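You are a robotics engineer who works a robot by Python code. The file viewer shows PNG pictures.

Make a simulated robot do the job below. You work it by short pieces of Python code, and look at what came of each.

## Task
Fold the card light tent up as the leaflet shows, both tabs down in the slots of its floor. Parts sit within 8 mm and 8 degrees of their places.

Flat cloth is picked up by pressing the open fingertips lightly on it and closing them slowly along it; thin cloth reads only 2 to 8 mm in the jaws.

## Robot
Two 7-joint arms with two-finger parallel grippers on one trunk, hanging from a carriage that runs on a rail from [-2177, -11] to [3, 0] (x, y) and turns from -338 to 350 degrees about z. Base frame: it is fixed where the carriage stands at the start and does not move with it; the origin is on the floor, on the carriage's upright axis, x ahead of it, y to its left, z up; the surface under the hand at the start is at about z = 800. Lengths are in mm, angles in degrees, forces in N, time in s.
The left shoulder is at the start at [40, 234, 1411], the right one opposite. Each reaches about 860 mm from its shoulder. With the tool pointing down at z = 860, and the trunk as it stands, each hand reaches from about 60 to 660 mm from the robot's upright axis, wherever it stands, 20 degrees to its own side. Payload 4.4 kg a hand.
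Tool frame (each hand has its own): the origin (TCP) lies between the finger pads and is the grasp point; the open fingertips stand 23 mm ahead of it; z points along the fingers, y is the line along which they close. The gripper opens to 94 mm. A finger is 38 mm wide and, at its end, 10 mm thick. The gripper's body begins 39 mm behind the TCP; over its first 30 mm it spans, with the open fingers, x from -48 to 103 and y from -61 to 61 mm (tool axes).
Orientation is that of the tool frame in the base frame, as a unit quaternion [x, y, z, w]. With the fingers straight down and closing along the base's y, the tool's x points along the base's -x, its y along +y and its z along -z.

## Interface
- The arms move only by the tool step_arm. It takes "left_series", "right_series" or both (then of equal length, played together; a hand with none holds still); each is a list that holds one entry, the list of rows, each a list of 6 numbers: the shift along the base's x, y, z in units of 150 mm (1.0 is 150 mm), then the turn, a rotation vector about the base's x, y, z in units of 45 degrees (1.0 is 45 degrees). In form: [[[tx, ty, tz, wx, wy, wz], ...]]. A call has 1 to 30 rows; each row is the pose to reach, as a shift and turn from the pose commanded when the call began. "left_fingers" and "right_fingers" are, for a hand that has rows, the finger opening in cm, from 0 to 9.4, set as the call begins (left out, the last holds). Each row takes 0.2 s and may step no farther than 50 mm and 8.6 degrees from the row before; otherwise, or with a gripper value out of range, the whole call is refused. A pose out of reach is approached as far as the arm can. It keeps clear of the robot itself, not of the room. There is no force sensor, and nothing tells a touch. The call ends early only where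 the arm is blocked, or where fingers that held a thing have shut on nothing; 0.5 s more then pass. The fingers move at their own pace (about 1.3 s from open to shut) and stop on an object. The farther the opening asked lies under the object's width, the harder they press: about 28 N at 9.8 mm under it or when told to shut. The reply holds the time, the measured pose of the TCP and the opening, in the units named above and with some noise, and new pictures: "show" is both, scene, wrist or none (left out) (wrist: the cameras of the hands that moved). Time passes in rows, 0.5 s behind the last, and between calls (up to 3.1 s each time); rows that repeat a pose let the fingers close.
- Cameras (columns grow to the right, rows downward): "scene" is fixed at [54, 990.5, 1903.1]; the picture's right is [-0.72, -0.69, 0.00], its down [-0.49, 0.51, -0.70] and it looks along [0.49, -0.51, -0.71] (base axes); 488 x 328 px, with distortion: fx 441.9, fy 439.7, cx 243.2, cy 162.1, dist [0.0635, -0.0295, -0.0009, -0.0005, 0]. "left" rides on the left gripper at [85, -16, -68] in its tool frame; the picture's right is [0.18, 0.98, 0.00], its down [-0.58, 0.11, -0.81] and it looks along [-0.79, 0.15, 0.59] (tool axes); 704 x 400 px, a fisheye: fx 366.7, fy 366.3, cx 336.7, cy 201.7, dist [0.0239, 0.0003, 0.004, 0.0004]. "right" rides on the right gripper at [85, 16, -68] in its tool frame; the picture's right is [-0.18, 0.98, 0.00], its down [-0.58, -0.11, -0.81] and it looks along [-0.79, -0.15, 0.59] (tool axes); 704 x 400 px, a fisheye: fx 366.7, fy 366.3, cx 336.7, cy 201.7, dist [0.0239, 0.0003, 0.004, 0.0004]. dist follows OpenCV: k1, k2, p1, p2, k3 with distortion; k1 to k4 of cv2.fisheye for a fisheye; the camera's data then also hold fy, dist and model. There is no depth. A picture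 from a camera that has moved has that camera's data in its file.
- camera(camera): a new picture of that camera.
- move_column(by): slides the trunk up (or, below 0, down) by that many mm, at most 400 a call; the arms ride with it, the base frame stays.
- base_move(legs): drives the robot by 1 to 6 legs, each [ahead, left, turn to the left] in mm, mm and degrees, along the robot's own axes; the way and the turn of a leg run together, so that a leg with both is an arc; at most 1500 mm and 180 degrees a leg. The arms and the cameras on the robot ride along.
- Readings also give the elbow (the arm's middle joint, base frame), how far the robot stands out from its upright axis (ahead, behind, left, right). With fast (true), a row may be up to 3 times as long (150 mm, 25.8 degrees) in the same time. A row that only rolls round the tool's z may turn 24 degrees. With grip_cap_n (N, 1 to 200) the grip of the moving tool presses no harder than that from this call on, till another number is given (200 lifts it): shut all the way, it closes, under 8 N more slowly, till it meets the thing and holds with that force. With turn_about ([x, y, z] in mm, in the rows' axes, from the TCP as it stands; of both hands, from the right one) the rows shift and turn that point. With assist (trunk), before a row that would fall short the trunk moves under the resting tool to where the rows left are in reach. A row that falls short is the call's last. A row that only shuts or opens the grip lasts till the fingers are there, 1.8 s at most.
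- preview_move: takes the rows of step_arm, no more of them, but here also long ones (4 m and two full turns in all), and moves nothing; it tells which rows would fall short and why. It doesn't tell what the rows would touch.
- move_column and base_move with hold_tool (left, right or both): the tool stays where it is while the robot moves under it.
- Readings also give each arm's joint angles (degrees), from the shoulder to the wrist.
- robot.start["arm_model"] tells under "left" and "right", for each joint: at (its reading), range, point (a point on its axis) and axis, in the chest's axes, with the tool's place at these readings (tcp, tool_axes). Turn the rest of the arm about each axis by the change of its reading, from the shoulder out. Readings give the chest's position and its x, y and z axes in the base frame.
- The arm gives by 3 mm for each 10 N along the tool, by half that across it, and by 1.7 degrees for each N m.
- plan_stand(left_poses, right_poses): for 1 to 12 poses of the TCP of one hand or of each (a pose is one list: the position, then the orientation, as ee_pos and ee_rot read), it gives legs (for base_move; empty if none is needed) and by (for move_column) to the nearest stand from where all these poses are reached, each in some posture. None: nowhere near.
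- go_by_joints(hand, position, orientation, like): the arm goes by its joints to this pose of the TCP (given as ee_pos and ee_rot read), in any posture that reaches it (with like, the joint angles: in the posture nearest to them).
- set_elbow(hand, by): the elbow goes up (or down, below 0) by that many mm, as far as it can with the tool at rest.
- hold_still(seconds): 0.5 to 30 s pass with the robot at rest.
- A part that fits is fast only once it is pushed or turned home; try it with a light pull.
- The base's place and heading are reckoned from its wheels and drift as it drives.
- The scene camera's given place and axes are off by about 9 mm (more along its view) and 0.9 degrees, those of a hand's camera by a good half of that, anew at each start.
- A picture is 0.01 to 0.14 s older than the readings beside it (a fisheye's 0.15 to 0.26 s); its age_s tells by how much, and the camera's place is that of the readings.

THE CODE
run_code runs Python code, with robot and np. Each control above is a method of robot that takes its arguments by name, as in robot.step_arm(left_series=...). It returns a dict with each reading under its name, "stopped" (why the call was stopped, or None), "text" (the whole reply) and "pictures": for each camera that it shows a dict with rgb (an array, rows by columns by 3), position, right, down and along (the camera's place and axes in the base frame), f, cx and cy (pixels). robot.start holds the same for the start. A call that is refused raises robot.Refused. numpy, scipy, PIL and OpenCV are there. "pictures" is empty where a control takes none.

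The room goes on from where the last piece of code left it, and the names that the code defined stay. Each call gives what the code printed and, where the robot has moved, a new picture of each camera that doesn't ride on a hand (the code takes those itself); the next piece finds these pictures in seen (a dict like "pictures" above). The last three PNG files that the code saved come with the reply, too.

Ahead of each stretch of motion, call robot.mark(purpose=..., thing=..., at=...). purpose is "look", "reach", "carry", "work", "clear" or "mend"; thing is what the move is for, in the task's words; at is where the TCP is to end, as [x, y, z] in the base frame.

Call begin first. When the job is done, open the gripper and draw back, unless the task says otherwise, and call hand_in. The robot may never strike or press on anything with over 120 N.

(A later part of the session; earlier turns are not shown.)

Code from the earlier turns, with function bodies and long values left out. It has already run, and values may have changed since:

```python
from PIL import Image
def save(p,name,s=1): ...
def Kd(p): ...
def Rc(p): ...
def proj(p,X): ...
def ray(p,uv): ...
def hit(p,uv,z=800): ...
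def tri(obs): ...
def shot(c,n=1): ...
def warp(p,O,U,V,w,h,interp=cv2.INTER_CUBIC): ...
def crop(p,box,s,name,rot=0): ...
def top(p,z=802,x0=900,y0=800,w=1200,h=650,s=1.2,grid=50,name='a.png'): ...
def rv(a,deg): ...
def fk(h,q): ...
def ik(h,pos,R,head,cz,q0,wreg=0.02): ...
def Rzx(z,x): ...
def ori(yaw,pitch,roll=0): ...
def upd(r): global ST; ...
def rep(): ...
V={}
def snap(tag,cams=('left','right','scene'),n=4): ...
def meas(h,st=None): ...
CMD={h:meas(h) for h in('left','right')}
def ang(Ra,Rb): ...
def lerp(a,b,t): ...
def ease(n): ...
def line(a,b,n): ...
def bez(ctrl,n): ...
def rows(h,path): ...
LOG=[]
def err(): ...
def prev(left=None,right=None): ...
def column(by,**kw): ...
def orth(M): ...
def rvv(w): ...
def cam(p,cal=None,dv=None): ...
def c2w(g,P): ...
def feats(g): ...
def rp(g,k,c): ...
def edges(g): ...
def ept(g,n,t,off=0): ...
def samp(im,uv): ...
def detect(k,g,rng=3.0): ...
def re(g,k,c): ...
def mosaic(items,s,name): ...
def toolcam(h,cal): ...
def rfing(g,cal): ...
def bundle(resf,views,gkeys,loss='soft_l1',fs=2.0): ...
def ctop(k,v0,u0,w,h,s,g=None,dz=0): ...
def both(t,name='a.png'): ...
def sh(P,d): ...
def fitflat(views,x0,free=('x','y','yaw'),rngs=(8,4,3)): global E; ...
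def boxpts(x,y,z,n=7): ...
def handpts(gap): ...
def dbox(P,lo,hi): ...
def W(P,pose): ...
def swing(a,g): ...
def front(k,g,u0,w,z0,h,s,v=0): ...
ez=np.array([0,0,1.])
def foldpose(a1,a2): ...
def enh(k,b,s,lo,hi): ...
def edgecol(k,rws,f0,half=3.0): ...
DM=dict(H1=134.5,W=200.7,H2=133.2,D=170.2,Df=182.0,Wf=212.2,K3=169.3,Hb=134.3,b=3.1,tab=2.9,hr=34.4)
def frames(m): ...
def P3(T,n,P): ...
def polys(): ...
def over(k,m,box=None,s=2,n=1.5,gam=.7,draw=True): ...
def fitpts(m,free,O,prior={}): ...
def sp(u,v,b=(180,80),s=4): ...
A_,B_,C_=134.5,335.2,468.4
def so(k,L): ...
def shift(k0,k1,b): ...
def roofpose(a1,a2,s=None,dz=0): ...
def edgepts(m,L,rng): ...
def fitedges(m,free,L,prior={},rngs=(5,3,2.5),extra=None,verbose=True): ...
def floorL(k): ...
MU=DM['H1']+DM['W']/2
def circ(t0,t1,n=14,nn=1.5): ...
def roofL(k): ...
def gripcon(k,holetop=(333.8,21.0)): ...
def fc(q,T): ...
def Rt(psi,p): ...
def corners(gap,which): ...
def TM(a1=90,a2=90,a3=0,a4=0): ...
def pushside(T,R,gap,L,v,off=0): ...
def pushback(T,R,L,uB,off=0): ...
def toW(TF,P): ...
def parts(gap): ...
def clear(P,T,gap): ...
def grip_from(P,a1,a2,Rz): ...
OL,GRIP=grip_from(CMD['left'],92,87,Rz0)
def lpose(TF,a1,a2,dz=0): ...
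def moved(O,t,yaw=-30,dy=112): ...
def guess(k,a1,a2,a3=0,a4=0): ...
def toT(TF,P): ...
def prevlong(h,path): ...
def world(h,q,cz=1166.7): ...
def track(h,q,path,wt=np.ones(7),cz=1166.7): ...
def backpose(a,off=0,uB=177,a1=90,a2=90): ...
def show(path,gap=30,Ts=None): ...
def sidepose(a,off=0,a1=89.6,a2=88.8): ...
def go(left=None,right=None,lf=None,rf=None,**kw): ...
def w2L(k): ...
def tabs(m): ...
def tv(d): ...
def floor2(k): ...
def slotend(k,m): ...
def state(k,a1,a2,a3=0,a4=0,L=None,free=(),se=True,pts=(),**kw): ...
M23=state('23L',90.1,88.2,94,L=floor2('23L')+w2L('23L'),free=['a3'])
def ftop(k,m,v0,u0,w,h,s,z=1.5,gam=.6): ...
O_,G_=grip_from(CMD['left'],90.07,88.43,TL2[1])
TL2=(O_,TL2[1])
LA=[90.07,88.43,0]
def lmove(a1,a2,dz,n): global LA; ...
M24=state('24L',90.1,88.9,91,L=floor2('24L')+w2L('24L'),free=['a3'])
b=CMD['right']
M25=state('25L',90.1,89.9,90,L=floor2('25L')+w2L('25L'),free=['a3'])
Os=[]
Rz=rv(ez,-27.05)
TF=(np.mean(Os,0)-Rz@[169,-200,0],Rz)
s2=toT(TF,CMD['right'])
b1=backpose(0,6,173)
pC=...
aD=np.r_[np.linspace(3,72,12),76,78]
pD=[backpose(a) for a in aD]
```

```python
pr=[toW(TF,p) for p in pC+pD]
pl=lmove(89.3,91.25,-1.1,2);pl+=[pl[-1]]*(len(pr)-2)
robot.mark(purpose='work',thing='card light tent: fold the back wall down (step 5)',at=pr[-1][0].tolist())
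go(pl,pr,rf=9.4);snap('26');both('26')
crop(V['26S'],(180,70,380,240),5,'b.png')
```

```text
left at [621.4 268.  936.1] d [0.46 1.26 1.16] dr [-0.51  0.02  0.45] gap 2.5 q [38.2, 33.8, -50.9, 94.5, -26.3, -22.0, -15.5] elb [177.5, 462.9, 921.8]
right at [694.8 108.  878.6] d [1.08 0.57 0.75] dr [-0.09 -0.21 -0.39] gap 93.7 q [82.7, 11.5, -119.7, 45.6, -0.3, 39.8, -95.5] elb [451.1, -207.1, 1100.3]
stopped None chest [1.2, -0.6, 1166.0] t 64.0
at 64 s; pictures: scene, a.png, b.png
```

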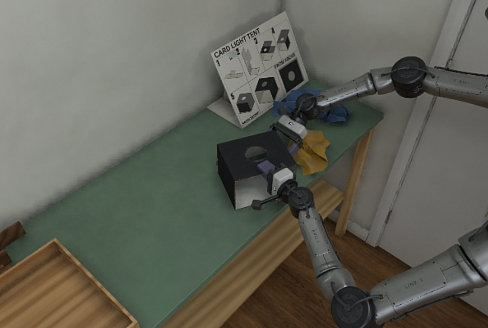

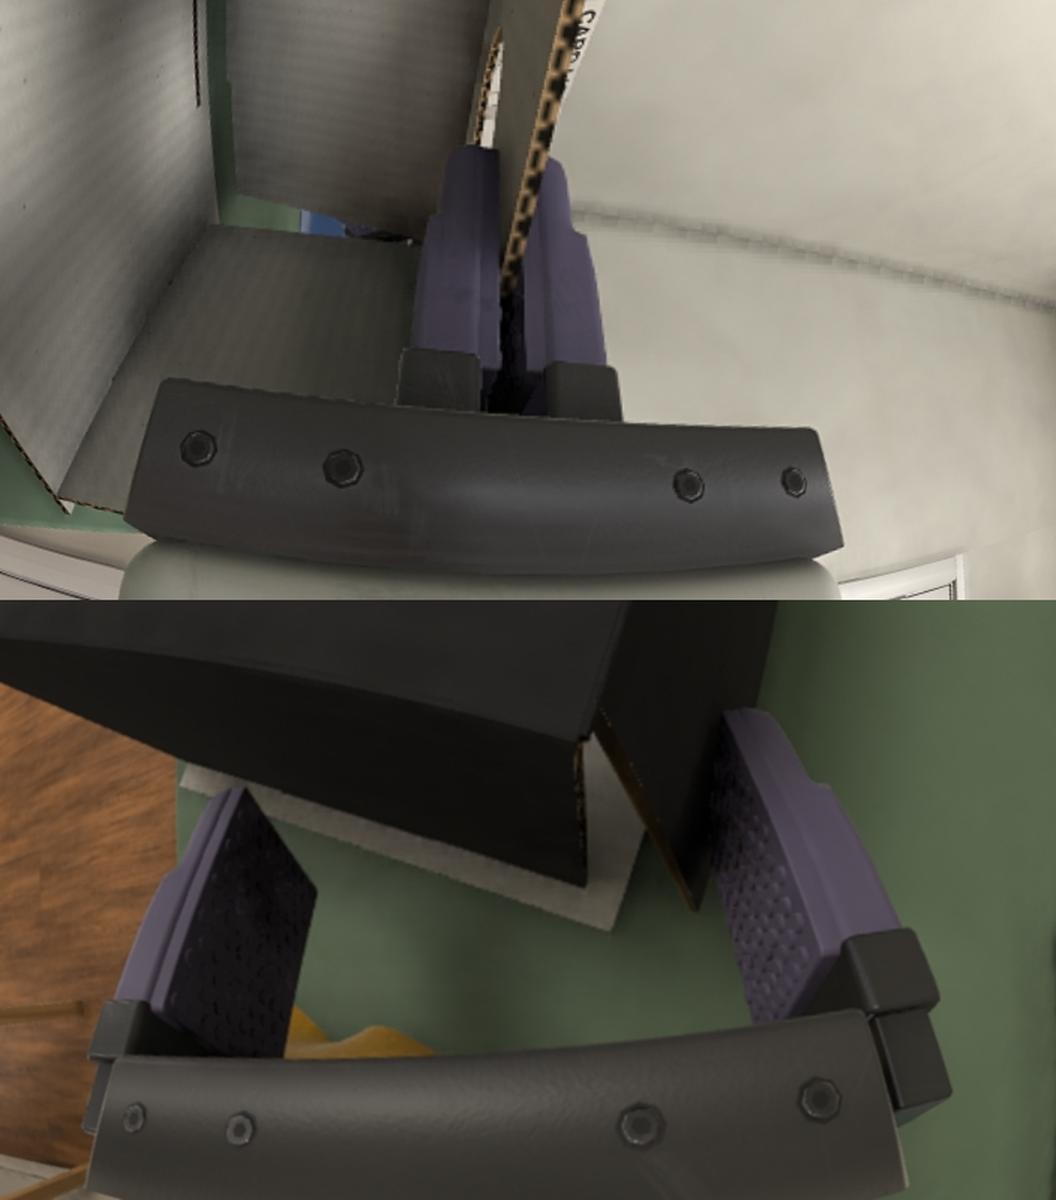

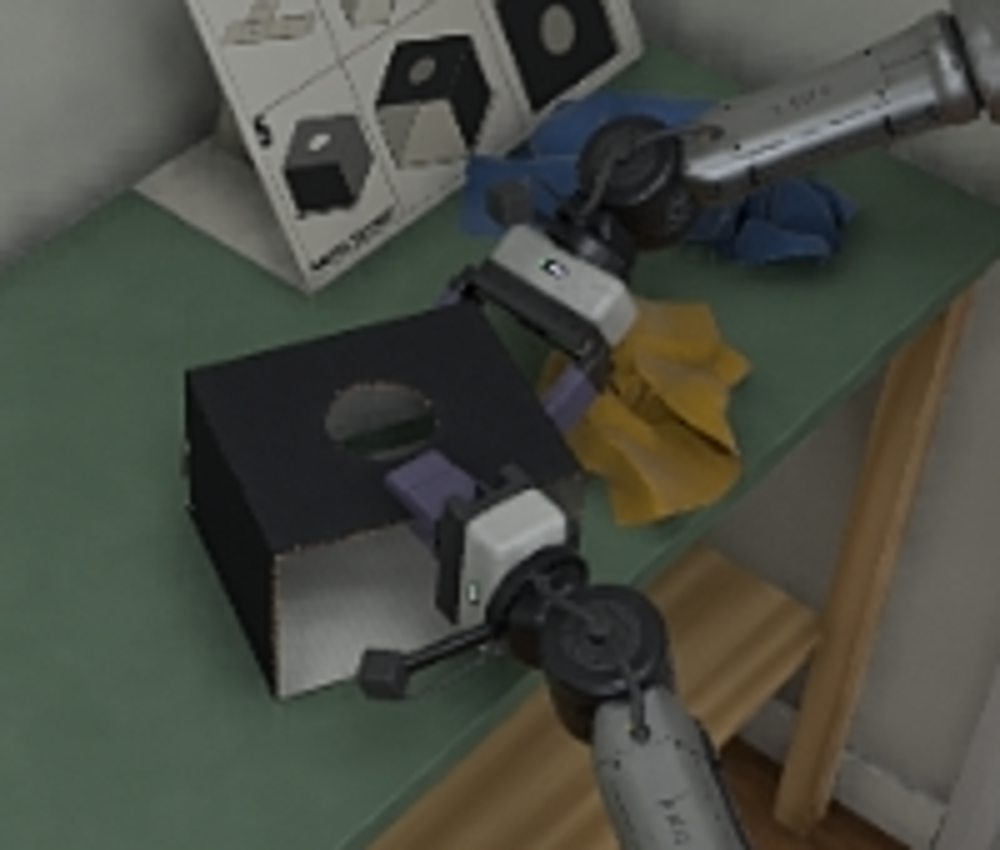

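```python
E_=169.3+DM['Hb']
def backL(k): return [(k,'b',[(E_-55,B_-3.1,1.5),(E_-4,B_-3.1,1.5)],'e')]
M26=state('26L',90,89.9,90.3,78,L=floor2('26L')[:1]+floor2('26L')[1:]+[('26L','w2',[(170.2,B_+75,1.5),(170.2,C_-8,1.5)],'e')]+backL('26L'),free=['a3','a4'])
def edgesR(k,back=True,ur=-185):
    L=[(k,'f',[(75,-212.2,1.5),(178,-212.2,1.5)],'e'),(k,'f',[(182,ur,1.5),(182,-209,1.5)],'e'),(k,'f',[(0,-205,1.5),(0,-210,1.5)],'e'),(k,'f',[(3,-212.2,1.5),(15,-212.2,1.5)],'e'),
    (k,'w2',[(120,C_,-1.5),(167,C_,-1.5)],'e'),(k,'w2',[(0,B_+40,-1.5),(0,C_-10,-1.5)],'e')]
    if back: L+=[(k,'b',[(185,B_-3.1,1.5),(215,B_-3.1,1.5)],'e'),(k,'b',[(E_,B_-12,-1.5),(E_,B_-6,-1.5)],'e'),(k,'b',[(E_+2.9,MU-20,-1.5),(E_+2.9,MU+15,-1.5)],'e')]
    return L
def tips(k,m):
    e,R=V[k]['ee'];T=frames(m);o=[]
    for s,pn in((-1,'w2'),(1,'b')):
        X=e+R@[19,s*46.85,23];o.append(T[pn][0].T@(X-T[pn][1]))
    print('  A: v %.1f L %.1f gap %.2f | B: from edge %.1f L %.1f gap %.2f'%(o[0][0],o[0][1]-B_,-o[0][2]-1.5,B_-3.1-o[1][1],o[1][0]-169.3,-o[1][2]-1.5))
def stateR(k,m,L,free=('a3','a4'),pts=(),rngs=(7,4,2.5)):
    c=cam(V[k])
    ex2=(lambda q,T:np.concatenate([(proj(c,P3(T,pn,P))[0]-uv)*w for pn,P,uv,w in pts])) if pts else None
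    mm=fitedges(dict(m,rx=0,ry=0),['x','y','z','yaw','rx','ry']+list(free),L,prior=dict(rx=.15,ry=.15),rngs=rngs,extra=ex2);tabs(mm);tips(k,mm);return mm
R26=stateR('26R',M26,edgesR('26R'))
Image.fromarray(over('26R',R26,(0,0,560,260),3,n=-1.5,gam=.5)).save('a.png')
Image.fromarray(over('26L',M26,(90,0,330,200),5)).save('b.png')
```

```text
{'x': 657.53, 'y': 370.06, 'z': 801.91, 'yaw': -27.1, 'rx': 0.32, 'ry': -0.13, 'a1': 90.34, 'a2': 89.45, 'a3': 90.42, 'a4': 74.16} rms 0.69 [ 0.03 -0.01  0.03  0.02  0.08 -0.02]
  tilt 0.21
  side tab: outside slot by 0.56, above floor top -2.36 | back tab: outside by 37.39, lateral -1.34, above floor 1.26..1.48
{'x': 657.1, 'y': 370.09, 'z': 801.84, 'yaw': -27.51, 'rx': 0.19, 'ry': -0.06, 'a1': 90.34, 'a2': 89.45, 'a3': 90.71, 'a4': 71.79} rms 0.69 [ 0.16  0.08 -0.03 -0.09 -0.02 -0.02 -0.56  1.21]
  side tab: outside slot by -0.15, above floor top -2.36 | back tab: outside by 42.82, lateral -1.33, above floor 2.93..3.15
  A: v 100.7 L 53.3 gap 6.06 | B: from edge 29.8 L 55.6 gap -2.66
at 64 s; pictures: a.png, b.png
```

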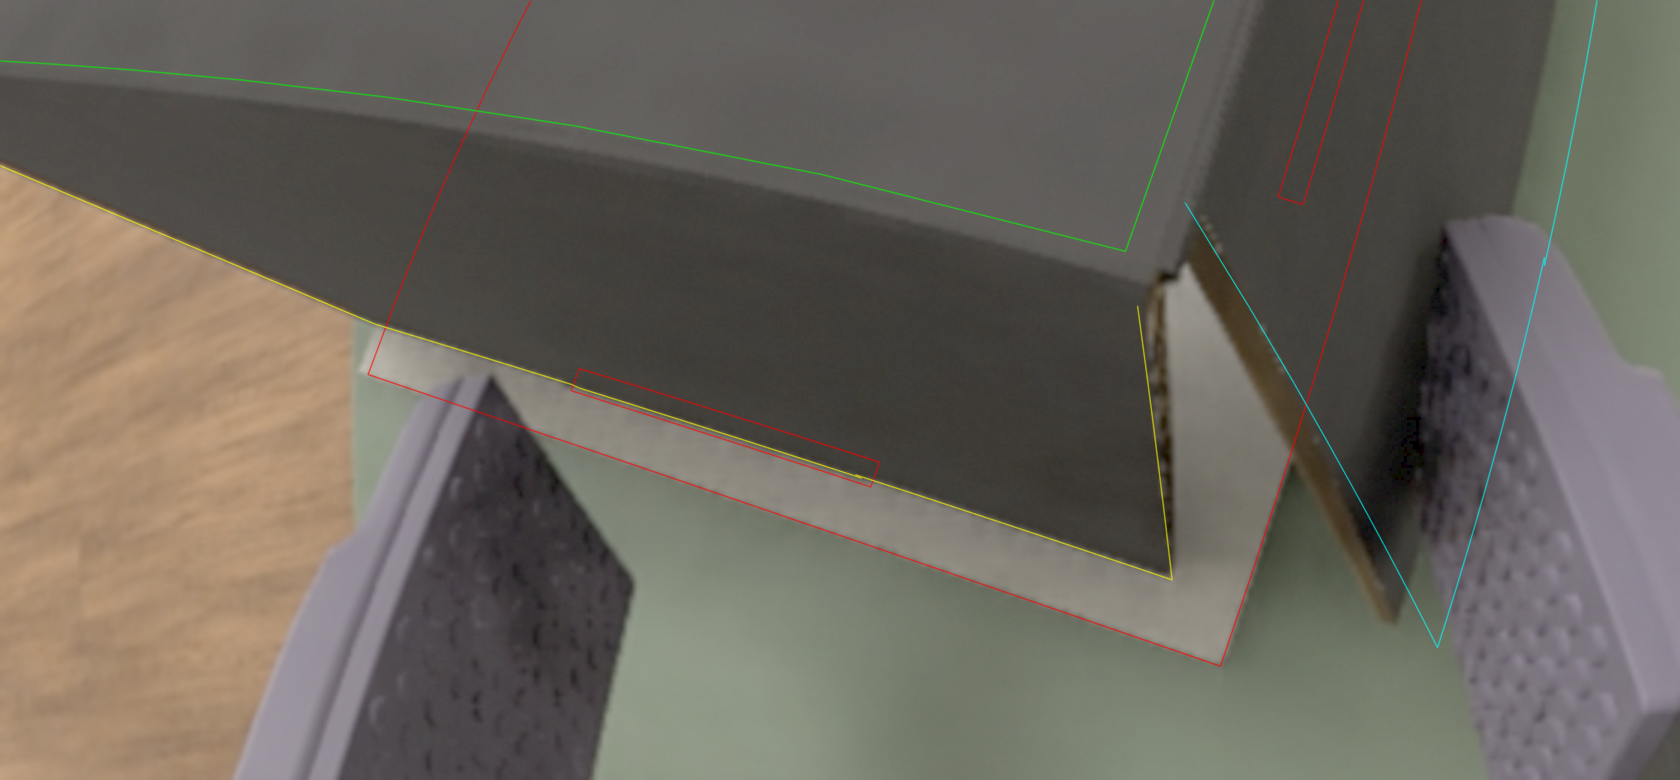

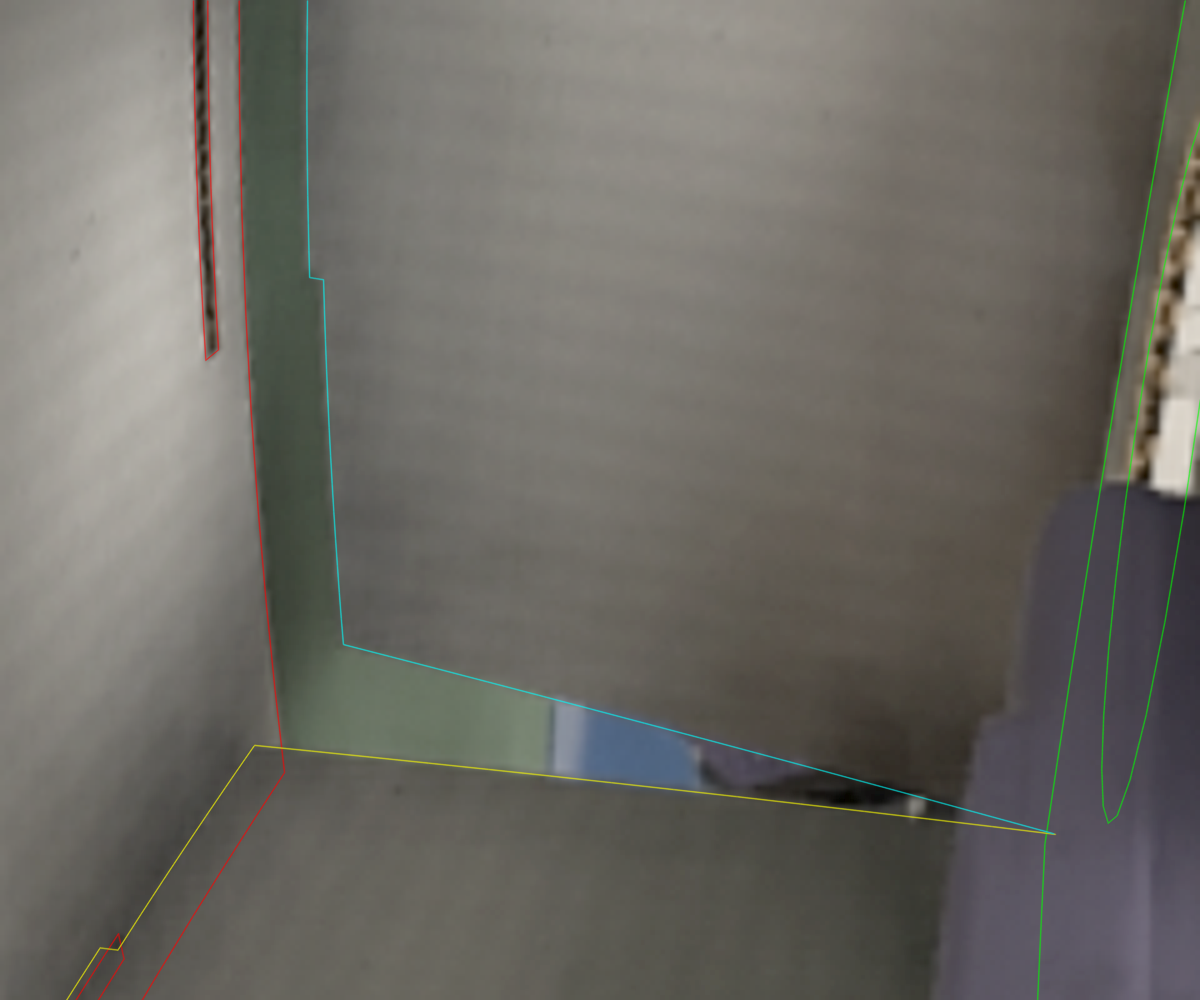

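```python
DM.update(K3=170.0,Hb=133.4);E_=303.4
def tabs(m):
    T=TM(m['a1'],m['a2'],m['a3'],m['a4'])
    a=P3(T,'w2',[85,C_+2.9,0])[0];b=P3(T,'b',[[E_+2.9,MU-30,0],[E_+2.9,MU+30,0]])
    print('  side tab: outside slot by %.2f, above floor top %.2f | back tab: outside by %.2f, lateral %.2f, above floor %.2f..%.2f'%(-200.25-a[1],a[2]-1.5,b[0,0]-170,b[:,1].mean()+100.3,b[0,2]-1.5,b[1,2]-1.5))
def edgesR(k,back=True,ur=-185):
    L=[(k,'f',[(75,-212.2,1.5),(178,-212.2,1.5)],'e'),(k,'f',[(182,ur,1.5),(182,-209,1.5)],'e'),(k,'f',[(0,-205,1.5),(0,-209,1.5)],'e'),(k,'f',[(3,-212.2,1.5),(15,-212.2,1.5)],'e'),
    (k,'w2',[(120,C_,-1.5),(167,C_,-1.5)],'e'),(k,'w2',[(0,B_+40,-1.5),(0,C_-10,-1.5)],'e')]
    if back: L+=[(k,'b',[(E_,B_-12,-1.5),(E_,B_-6,-1.5)],'e'),(k,'b',[(E_+2.9,MU-20,-1.5),(E_+2.9,MU+15,-1.5)],'e')]
    return L
def edgesL(k): return floor2(k)+[(k,'w2',[(170.2,B_+75,1.5),(170.2,C_-8,1.5)],'e')]+backL(k)
M26=state('26L',90.3,89.5,90.3,74.5,L=edgesL('26L'),free=['a3','a4'])
R26=stateR('26R',dict(R26,a4=74.5),edgesR('26R'),pts=[('f',[0,-212.2,1.5],(np.array([359,371])+.5)/3-.5,2)],rngs=(5,3,2.5))
b=CMD['right'];go(right=line(b,sh(b,tv([-7.0,5.0,-8])),5));snap('27')
M27=state('27L',90.3,89.5,90.3,82,L=edgesL('27L'),free=['a3','a4'],rngs=(3,2.5,2.5))
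Image.fromarray(over('27R',R26,(0,0,560,260),3,n=-1.5,gam=.5,draw=False)).save('a.png')
Image.fromarray(over('27L',M27,(90,0,330,200),5)).save('b.png')
```

```text
{'x': 657.52, 'y': 370.0, 'z': 801.91, 'yaw': -27.1, 'rx': 0.33, 'ry': -0.13, 'a1': 90.31, 'a2': 89.47, 'a3': 90.42, 'a4': 74.47} rms 0.69 [ 0.03 -0.01  0.01  0.02  0.17 -0.02]
  tilt 0.21
  side tab: outside slot by 0.71, above floor top -2.35 | back tab: outside by 36.49, lateral -1.28, above floor 1.94..2.16
{'x': 656.9, 'y': 370.12, 'z': 801.37, 'yaw': -27.45, 'rx': 0.04, 'ry': -0.0, 'a1': 90.34, 'a2': 89.45, 'a3': 90.67, 'a4': 75.14} rms 0.14 [-0.01 -0.02 -0.04  0.   -0.03 -0.01 -0.02  0.2 ]
  side tab: outside slot by 0.15, above floor top -2.36 | back tab: outside by 34.96, lateral -1.33, above floor 1.52..1.74
  A: v 100.6 L 53.2 gap 6.28 | B: from edge 29.5 L 55.8 gap -0.12
left at [621.4 268.2 936.1] d [0.46 1.46 1.16] dr [-0.51  0.02  0.45] gap 2.5 q [38.2, 33.8, -50.8, 94.5, -26.3, -22.0, -15.5] elb [177.5, 462.9, 921.8]
right at [692.4 112.5 869.9] d [ 2.64 -2.57  0.05] dr [-0.09  0.01 -0.45] gap 93.7 q [81.7, 10.8, -119.4, 45.2, -0.4, 39.0, -95.6] elb [449.1, -201.9, 1097.0]
stopped None chest [1.0, -0.7, 1165.9] t 65.3
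{'x': 657.38, 'y': 370.33, 'z': 801.82, 'yaw': -27.09, 'rx': 0.21, 'ry': -0.1, 'a1': 90.44, 'a2': 89.42, 'a3': 90.48, 'a4': 81.66} rms 0.9 [-0.08  0.03  0.06 -0.01  0.09  0.02]
  tilt 0.13
  side tab: outside slot by 0.67, above floor top -2.63 | back tab: outside by 19.78, lateral -1.41, above floor -1.70..-1.55
at 65 s; pictures: scene, a.png, b.png
```

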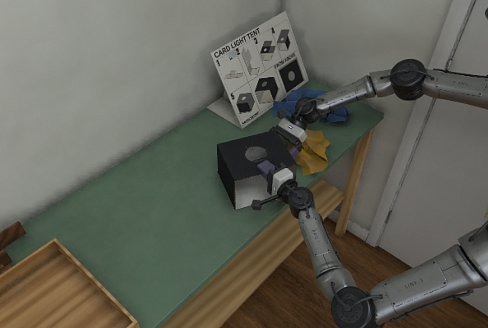

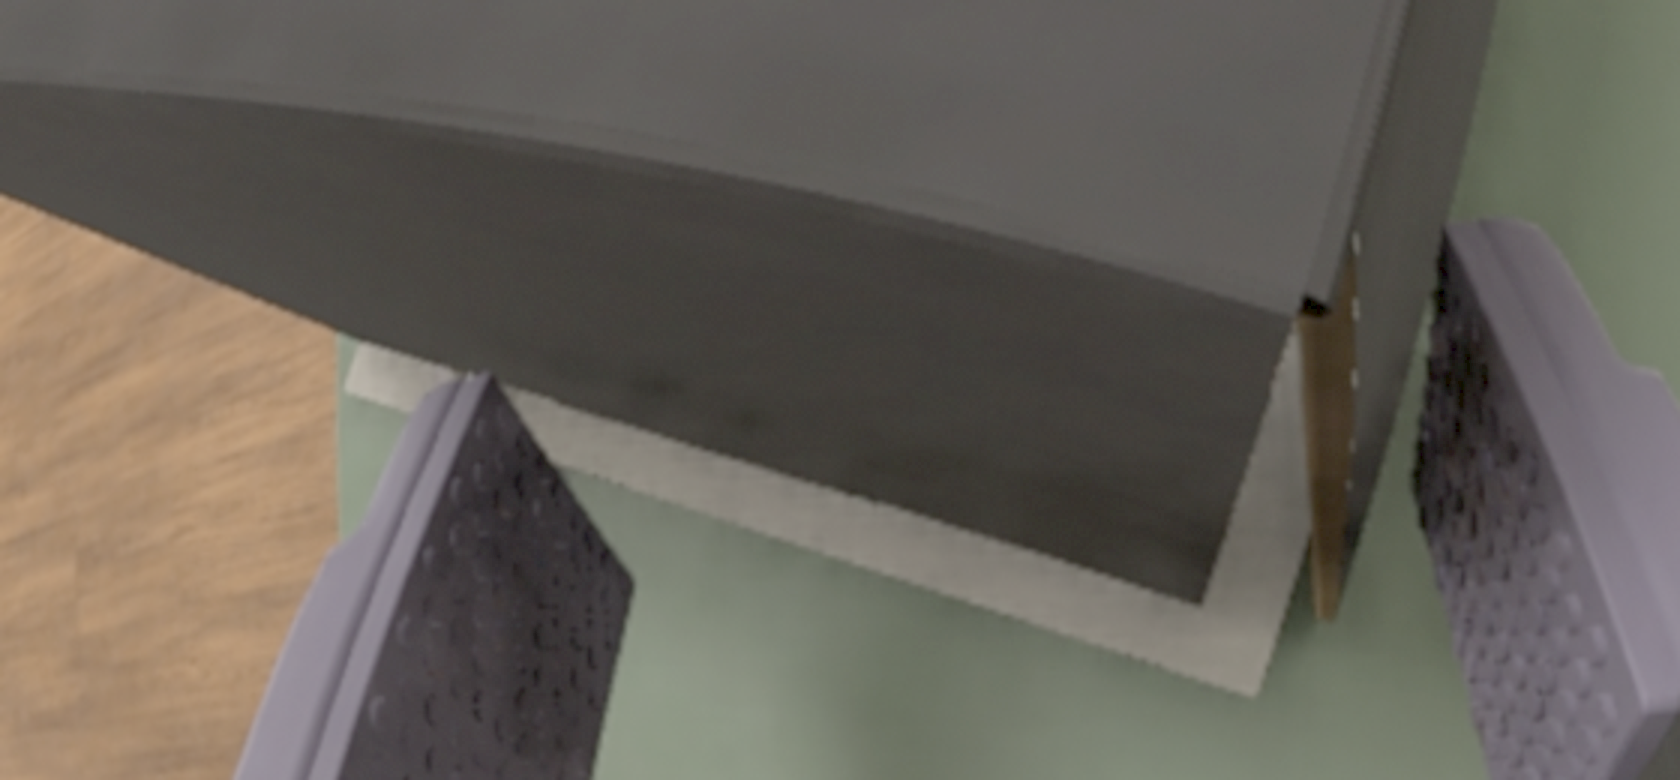

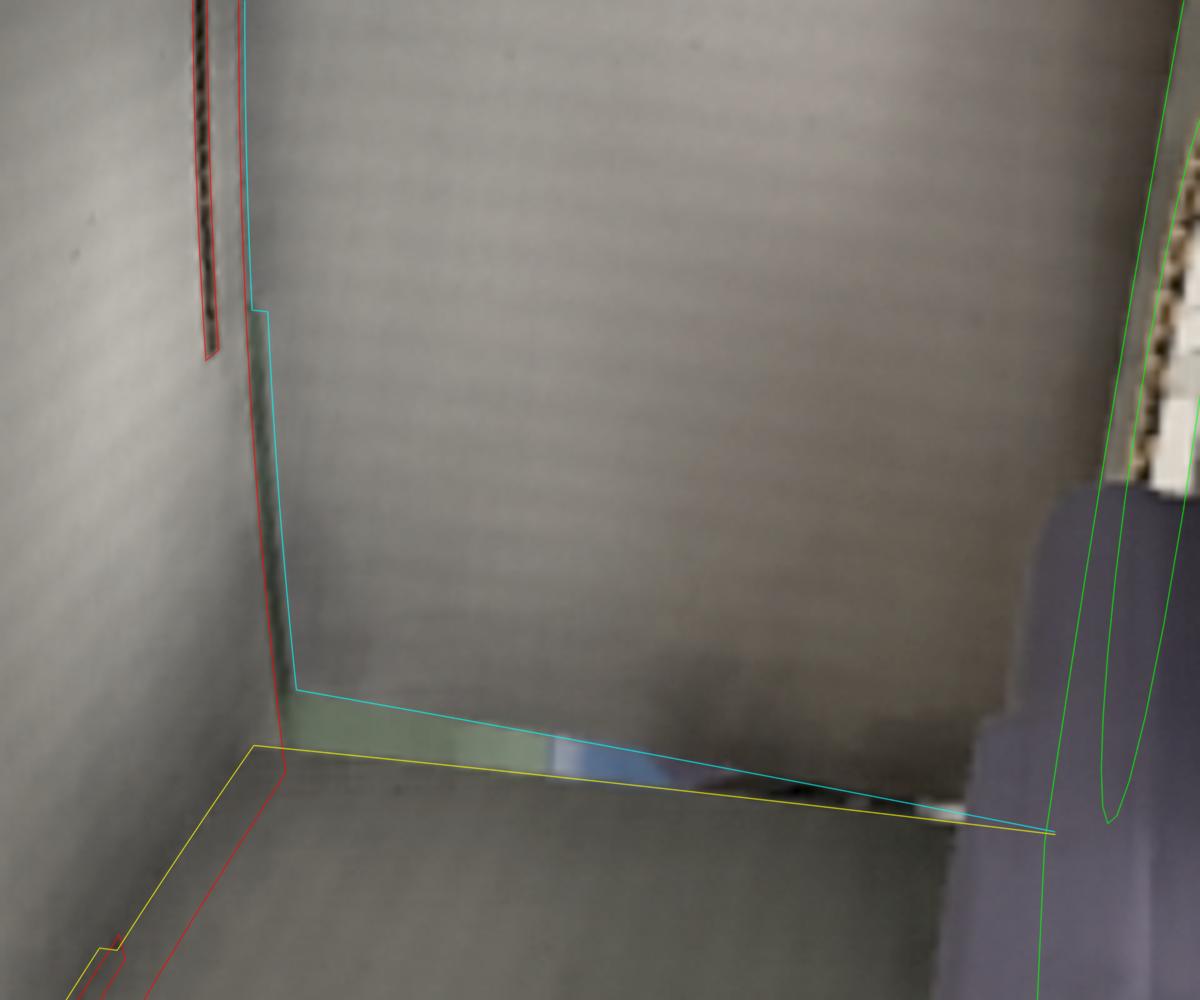

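```python
def edgesR(k,back=True,ur=-195,nw=-1.5):
    L=[(k,'f',[(75,-212.2,1.5),(178,-212.2,1.5)],'e'),(k,'f',[(182,ur,1.5),(182,-209,1.5)],'e'),(k,'f',[(0,-205,1.5),(0,-209,1.5)],'e'),(k,'f',[(3,-212.2,1.5),(13,-212.2,1.5)],'e'),
    (k,'w2',[(120,C_,nw),(167,C_,nw)],'e'),(k,'w2',[(0,B_+40,-1.5),(0,C_-10,-1.5)],'e'),(k,'w2',[(170.2,B_+30,-1.5),(170.2,C_-15,-1.5)],'e')]
    if back: L+=[(k,'b',[(E_,B_-50,-1.5),(E_,B_-8,-1.5)],'e'),(k,'b',[(E_,MU-80,-1.5),(E_,MU-45,-1.5)],'e')]
    return L
def initR(k,m,pts,free=('x','y','z')):
    return fitpts(dict(m,rx=0,ry=0),list(free),[(k,pn,P,(np.array(uv)+.5)/3-.5) for pn,P,uv in pts])
g=initR('27R',dict(M27,yaw=-27.45),[('f',[0,-212.2,1.5],(345,392)),('f',[182,-212.2,1.5],(1257,697)),('w2',[170.2,C_,-1.5],(1203,604))])
R27=stateR('27R',g,edgesR('27R'),rngs=(4,3,2.5))
def tcp_in(k,m): 
    R,t=frames(m)['f'];return R.T@(V[k]['ee'][0]-t)
print(tcp_in('26R',R26),tcp_in('27R',R27))
Image.fromarray(over('27R',R27,(0,0,560,260),3,n=-1.5,gam=.5)).save('a.png')
```

```text
{'x': 657.44, 'y': 370.34, 'z': 801.36, 'yaw': -27.45, 'rx': 0, 'ry': 0, 'a1': 90.44, 'a2': 89.42, 'a3': 90.48, 'a4': 81.66} res [ 0.19 -2.79 -0.22 -0.19  0.05  1.86]
{'x': 655.66, 'y': 369.74, 'z': 800.9, 'yaw': -27.13, 'rx': -0.18, 'ry': -0.01, 'a1': 90.44, 'a2': 89.42, 'a3': 90.75, 'a4': 82.19} rms 0.22 [ 0.05  0.11  0.02 -0.13 -0.06  0.07 -0.24 -0.02]
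  side tab: outside slot by 0.02, above floor top -2.62 | back tab: outside by 18.52, lateral -1.41, above floor -1.87..-1.73
  A: v 94.8 L 62.0 gap 2.43 | B: from edge 32.8 L 63.3 gap -0.04
[ 155.57 -215.75   77.99] [ 149.66 -212.34   68.83]
at 65 s; pictures: a.png
```

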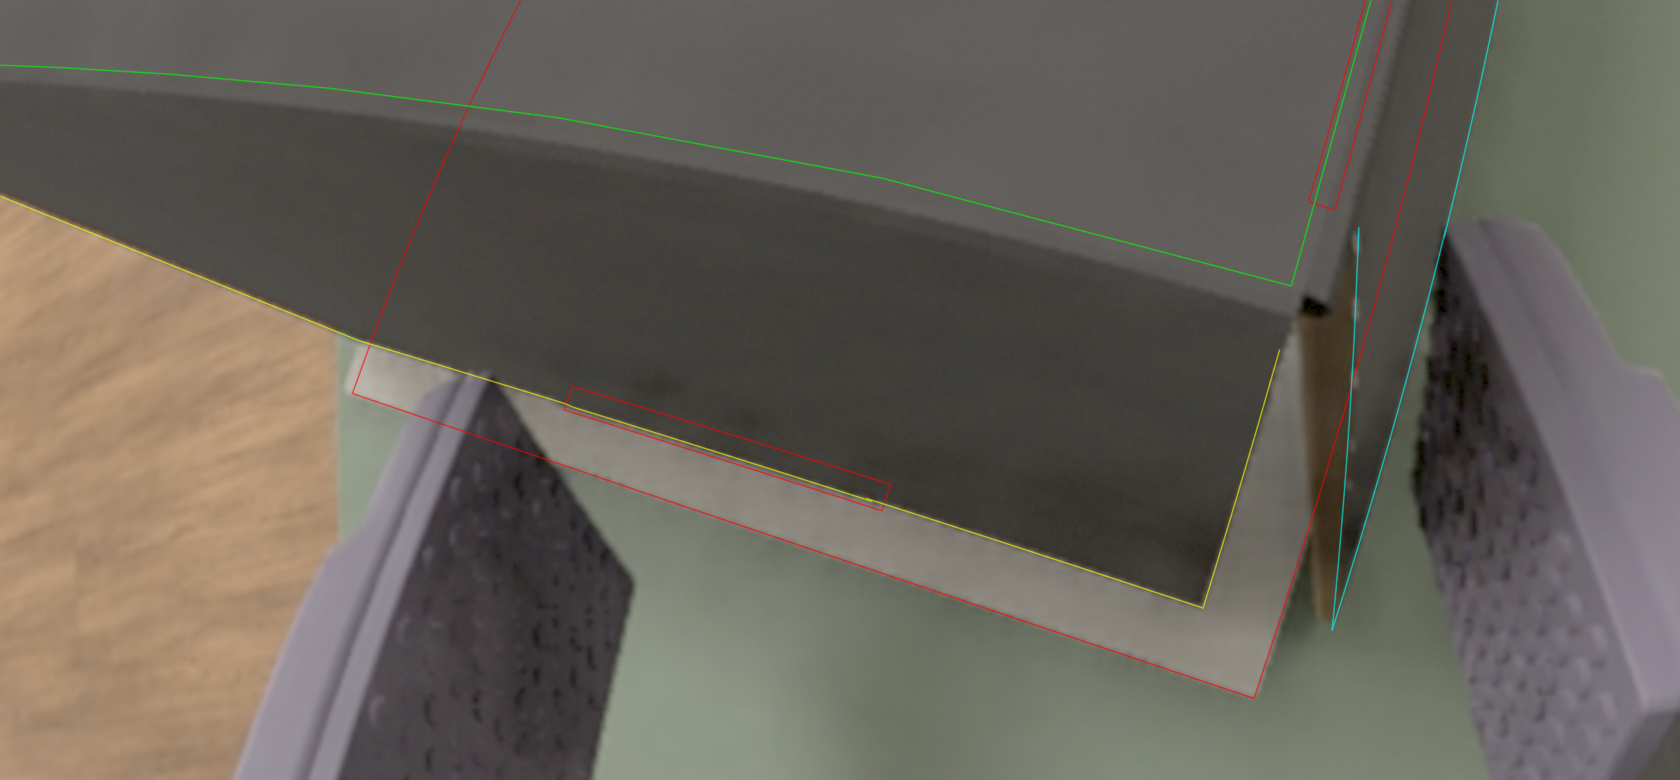

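```python
robot.mark(purpose='work',thing='card light tent: lift the back tab over the rim of the floor',at=lpose(TL2,86.7,90.3,-1.1)[0].tolist())
b=CMD['right'];go(lmove(86.7,90.3,-1.1,6),line(b,sh(b,tv([0,5.7,8.8])),6));snap('28')
M28=state('28L',87.5,90,90,82,L=edgesL('28L'),free=['a3','a4'],rngs=(4,2.5,2.5))
Image.fromarray(over('28R',R27,(0,0,560,260),3,n=-1.5,gam=.5,draw=False)).save('a.png')
Image.fromarray(np.hstack([over('28L',M28,(0,0,230,370),3),over('28L',M28,(0,0,230,370),3,draw=False)])).save('b.png')
```

```text
left at [623.3 273.8 939.8] d [-0.52  1.52 -1.48] dr [ 0.53 -0.38  0.73] gap 2.5 q [39.2, 34.6, -51.3, 94.6, -23.4, -22.5, -14.9] elb [178.4, 466.1, 928.7]
right at [693.  118.4 877.2] d [ 0.64 -1.75 -1.45] dr [-0.33  0.33 -0.19] gap 93.7 q [82.5, 10.2, -119.8, 44.9, -0.7, 39.4, -94.2] elb [449.4, -197.2, 1100.9]
stopped None chest [-1.1, 0.5, 1165.5] t 66.7
{'x': 655.65, 'y': 371.0, 'z': 801.53, 'yaw': -26.87, 'rx': -0.16, 'ry': -0.14, 'a1': 88.26, 'a2': 89.67, 'a3': 89.11, 'a4': 83.12} rms 0.75 [-0.03 -0.01 -0.08 -0.03 -0.09 -0.01]
  tilt 2.07
  side tab: outside slot by 3.27, above floor top 4.27 | back tab: outside by 16.33, lateral -0.80, above floor 0.25..2.42
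at 67 s; pictures: scene, a.png, b.png
```

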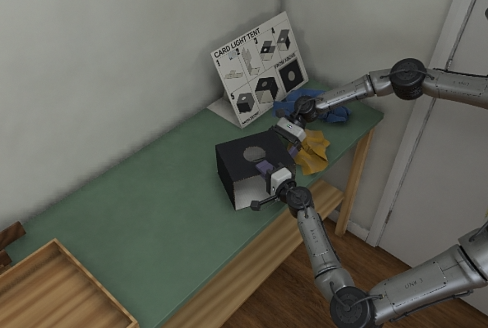

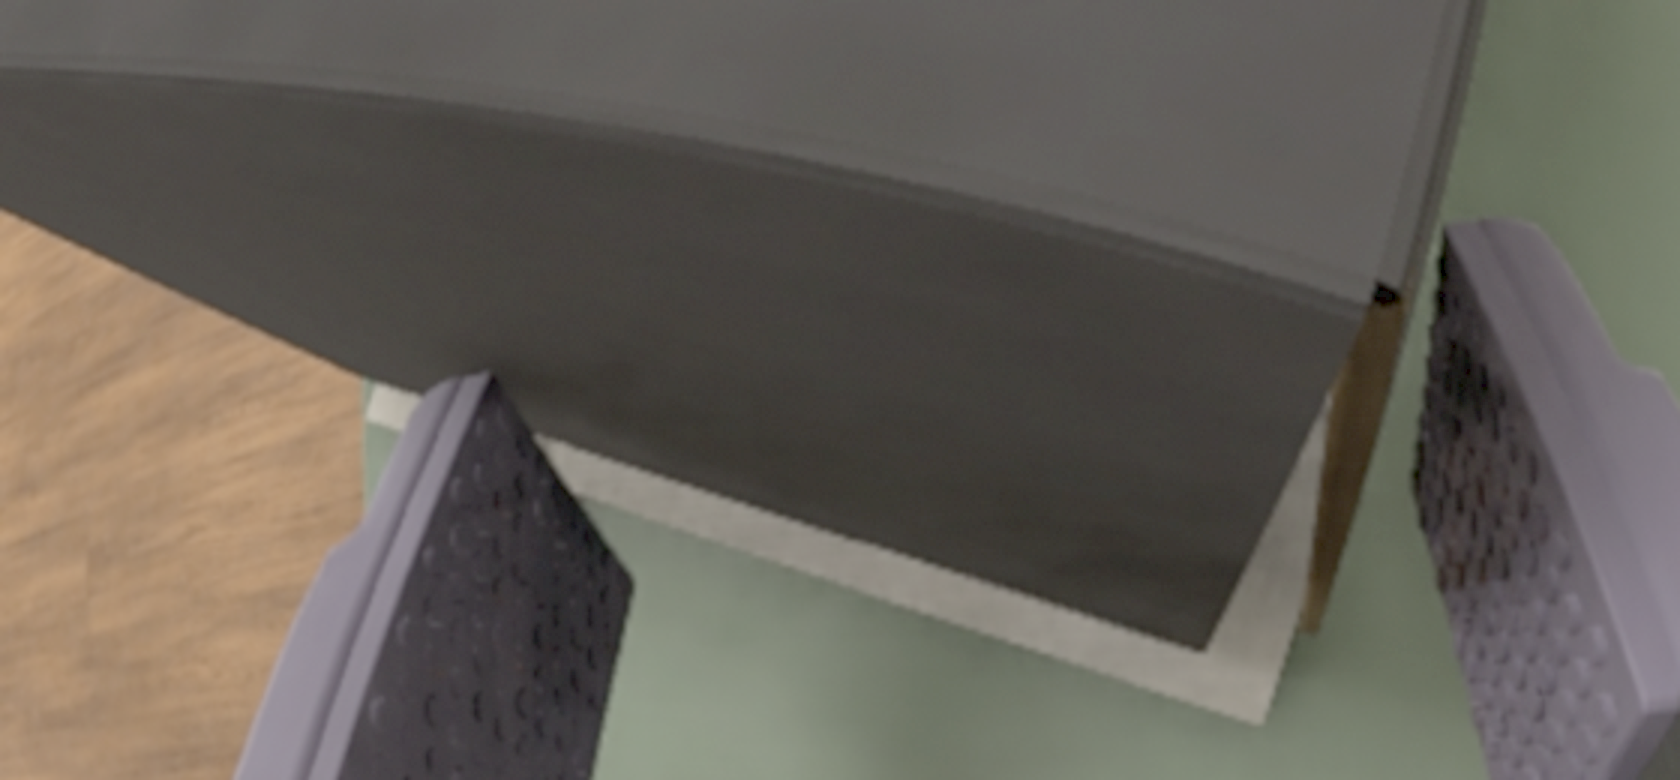

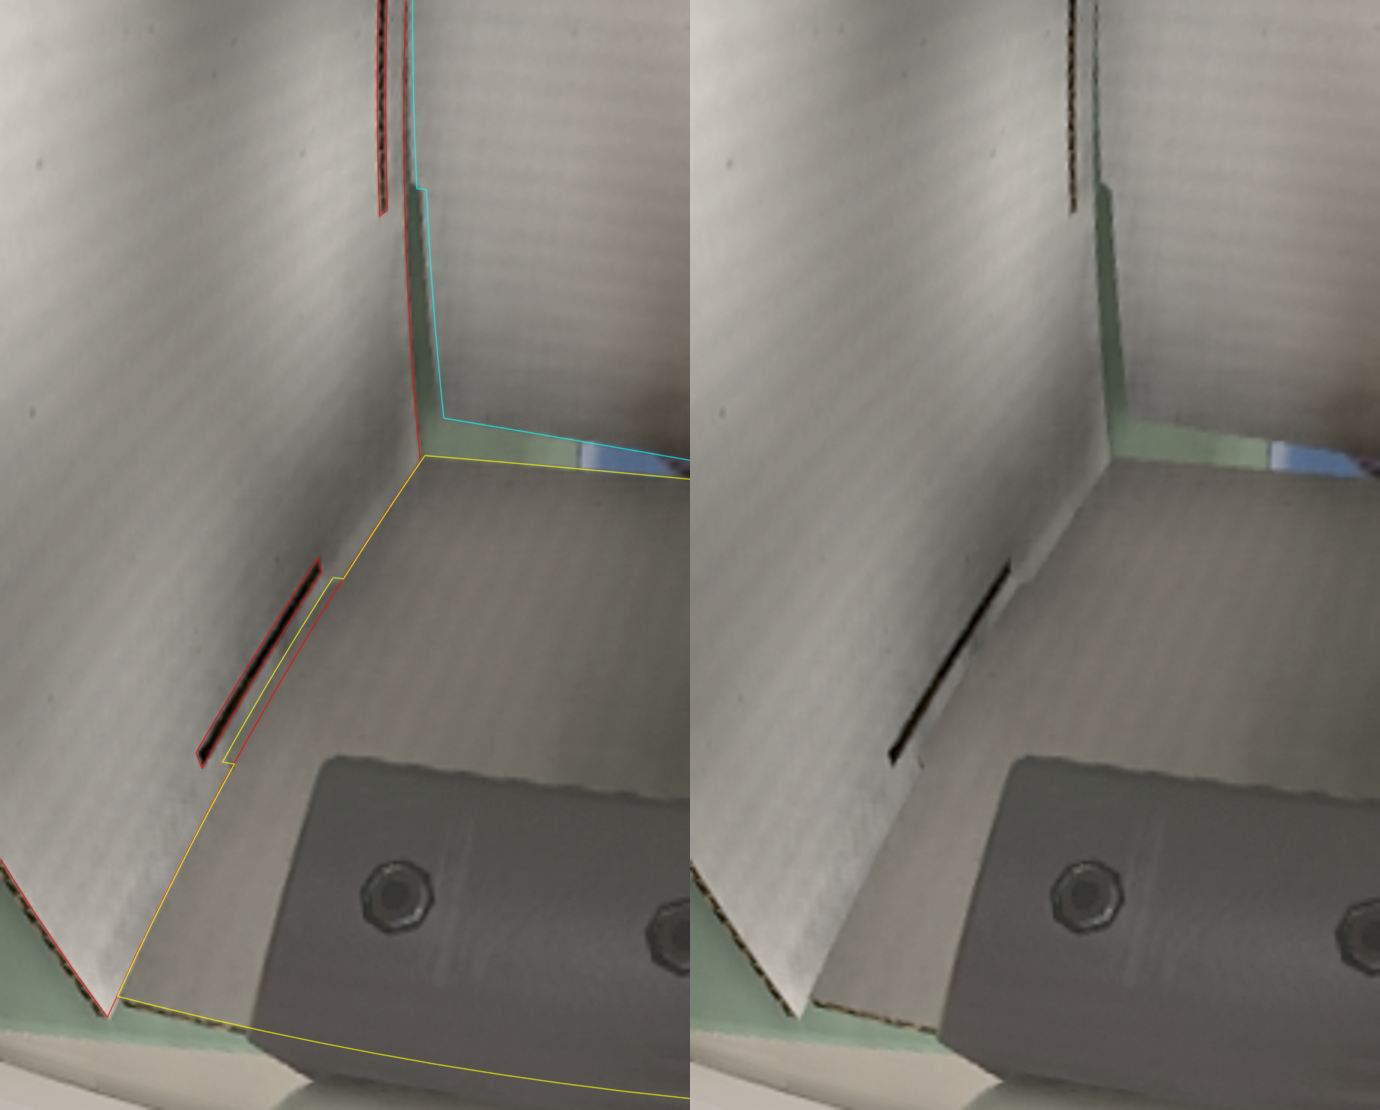

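```python
def stateR2(k,m,pts,back=False,ur=-200):
    g=initR(k,m,pts);L=edgesR(k,False,ur)
    if back: L+=[(k,'b',[(190,B_-3.1,-1.5),(E_-15,B_-3.1,-1.5)],'e')]
    e,R=V[k]['ee']
    def ex2(q,T):
        X=e+R@[19,46.85,23];return np.array([(-(T['b'][0].T@(X-T['b'][1]))[2]-1.5+.08)*(0.01 if back else 10)])
    mm=fitedges(g,['x','y','z','yaw','rx','ry','a3','a4'],L,prior=dict(rx=.15,ry=.15),rngs=(5,3,2.5),extra=ex2);tabs(mm);tips(k,mm);print('  tcp',tcp_in(k,mm));return mm
pp=[('f',[0,-212.2,1.5],(367,417)),('f',[182,-212.2,1.5],(1265,724)),('w2',[170.2,C_,-1.5],(1206,651))]
R28=stateR2('28R',M28,pp);stateR2('28R',R28,pp,back=True)
def gapw(k,r,x0,x1):
    a=V[k]['flt'][r-2:r+3,x0:x1].mean(0);return np.round(a[:,0]).astype(int)
for k in('27L','28L'):
    for r in(3,30,57,75,110): print(k,r,gapw(k,r,122,150))
```

```text
{'x': 656.03, 'y': 370.29, 'z': 802.49, 'yaw': -26.87, 'rx': 0, 'ry': 0, 'a1': 88.26, 'a2': 89.67, 'a3': 89.11, 'a4': 83.12} res [ 0.03 -0.49 -0.6  -0.33  0.5   0.77]
{'x': 655.6, 'y': 369.89, 'z': 802.07, 'yaw': -26.89, 'rx': -0.21, 'ry': -0.12, 'a1': 88.26, 'a2': 89.67, 'a3': 89.18, 'a4': 84.19} rms 0.25 [-0.    0.21 -0.02 -0.18 -0.12  0.07 -0.21]
  side tab: outside slot by 3.11, above floor top 4.26 | back tab: outside by 13.79, lateral -0.81, above floor -0.03..2.14
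  A: v 92.6 L 63.1 gap -0.43 | B: from edge 33.9 L 63.4 gap -0.08
  tcp [ 147.43 -208.14   74.34]
{'x': 656.08, 'y': 370.26, 'z': 802.47, 'yaw': -26.89, 'rx': 0, 'ry': 0, 'a1': 88.26, 'a2': 89.67, 'a3': 89.18, 'a4': 84.19} res [ 0.04 -0.47 -0.66 -0.2   0.55  0.57]
{'x': 655.53, 'y': 369.9, 'z': 801.87, 'yaw': -26.87, 'rx': -0.27, 'ry': -0.07, 'a1': 88.26, 'a2': 89.67, 'a3': 89.17, 'a4': 83.98} rms 0.29 [-0.04  0.23  0.01 -0.13 -0.11  0.09 -0.34  0.02]
  side tab: outside slot by 3.14, above floor top 4.26 | back tab: outside by 14.28, lateral -0.80, above floor 0.02..2.19
  A: v 92.5 L 63.1 gap -0.35 | B: from edge 33.8 L 63.2 gap -0.33
  tcp [ 147.38 -208.24   74.41]
27L 3 [111 109 107 106 104 106  82  23  25  70  94  89  83  84  83  68  68  69  72  74  77  80  83  86  89  93  96 100]
27L 30 [139 137 136 135 134 135 130  69  28  57 113 119 112 109 109  97  79  78  82  84  85  87  91  95  99 101 102 106]
27L 57 [153 152 150 148 146 146 148 154 100  38  52 102 113 101 100 101  87  77  77  77  80  84  86  90  94  96  99 100]
27L 75 [156 154 151 148 144 141 139 135 130 127 127 125 117 113 110 108 108  88  51  41  47  82  92  92  92  91  93  95]
27L 110 [119 116 114 110 108 107 104 102 101 100  97  93  89  84  81  77  73  70  70  69  48  33  31  44  65  63  63  63]
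28L 3 [118 117 120 115  47  14  56 105 102  98  99 101  85  59  95 103 103 103 105 107 109 111 113 117 120 120 120 121]
28L 30 [142 144 149 123  44  32  83 124 112 112 112 108  69  59  94 111 112 112 113 113 115 117 120 122 126 127 127 129]
28L 57 [147 146 148 146  77  29  76 120 114 105 103 101  79  47  56 102 112 109 110 113 114 114 113 116 118 122 122 121]
28L 75 [136 134 134 131 126 129 127 125 125 123 120 119 109  50  42  44  44  41  57 108 116 115 115 114 111 108 110 114]
28L 110 [101  99  96  95  94  92  89  86  85  86  89  92  95  93  69  49  42  43  43  43  42  66  86  87  88  88  86  87]
at 67 s; pictures: none, as the robot has not moved
```

```python
b=CMD['right'];b2=sh(b,tv([0,2.1,5]));b3=sh(b2,tv([-3.6,0,0]))
pl=lmove(85.8,90.6,-1.0,4);pl+=[pl[-1]]*3
go(pl,line(b,b2,4)+line(b2,b3,3));snap('29')
def edgesL(k,back=True): return floor2(k)+[(k,'f',[(57,-200.3,1.5),(113,-200.3,1.5)],'d'),(k,'w2',[(170.2,B_+85,1.5),(170.2,C_-8,1.5)],'e')]+(backL(k) if back else [])
M29=state('29L',87,90,89.5,87,L=edgesL('29L',False),free=['a3'],rngs=(3,2,1.5))
Image.fromarray(over('29R',R27,(0,0,560,260),3,n=-1.5,gam=.5,draw=False)).save('a.png')
Image.fromarray(np.hstack([over('29L',M29,(0,0,230,370),3),over('29L',M29,(0,0,230,370),3,draw=False)])).save('b.png')
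```

```text
left at [625.  275.  942.3] d [ 0.17  0.8  -0.05] dr [ 0.31 -0.12  0.62] gap 2.5 q [39.9, 34.9, -51.8, 94.6, -21.9, -22.8, -14.7] elb [182.2, 467.6, 931.8]
right at [691.3 121.6 882.1] d [ 1.2  -2.05 -1.55] dr [-0.37  0.43 -0.03] gap 93.7 q [83.1, 10.2, -119.8, 45.8, -0.9, 38.9, -93.6] elb [450.6, -199.8, 1106.2]
stopped None chest [-1.2, 0.3, 1165.4] t 68.2
{'x': 657.54, 'y': 370.71, 'z': 802.67, 'yaw': -26.88, 'rx': 0.27, 'ry': -0.02, 'a1': 87.31, 'a2': 89.29, 'a3': 90.27, 'a4': 87} rms 0.52 [-0.11 -0.03 -0.16 -0.01  0.1  -0.09]
  tilt 3.40
  side tab: outside slot by 1.21, above floor top 8.85 | back tab: outside by 7.13, lateral -1.63, above floor 1.15..4.70
at 68 s; pictures: scene, a.png, b.png
```

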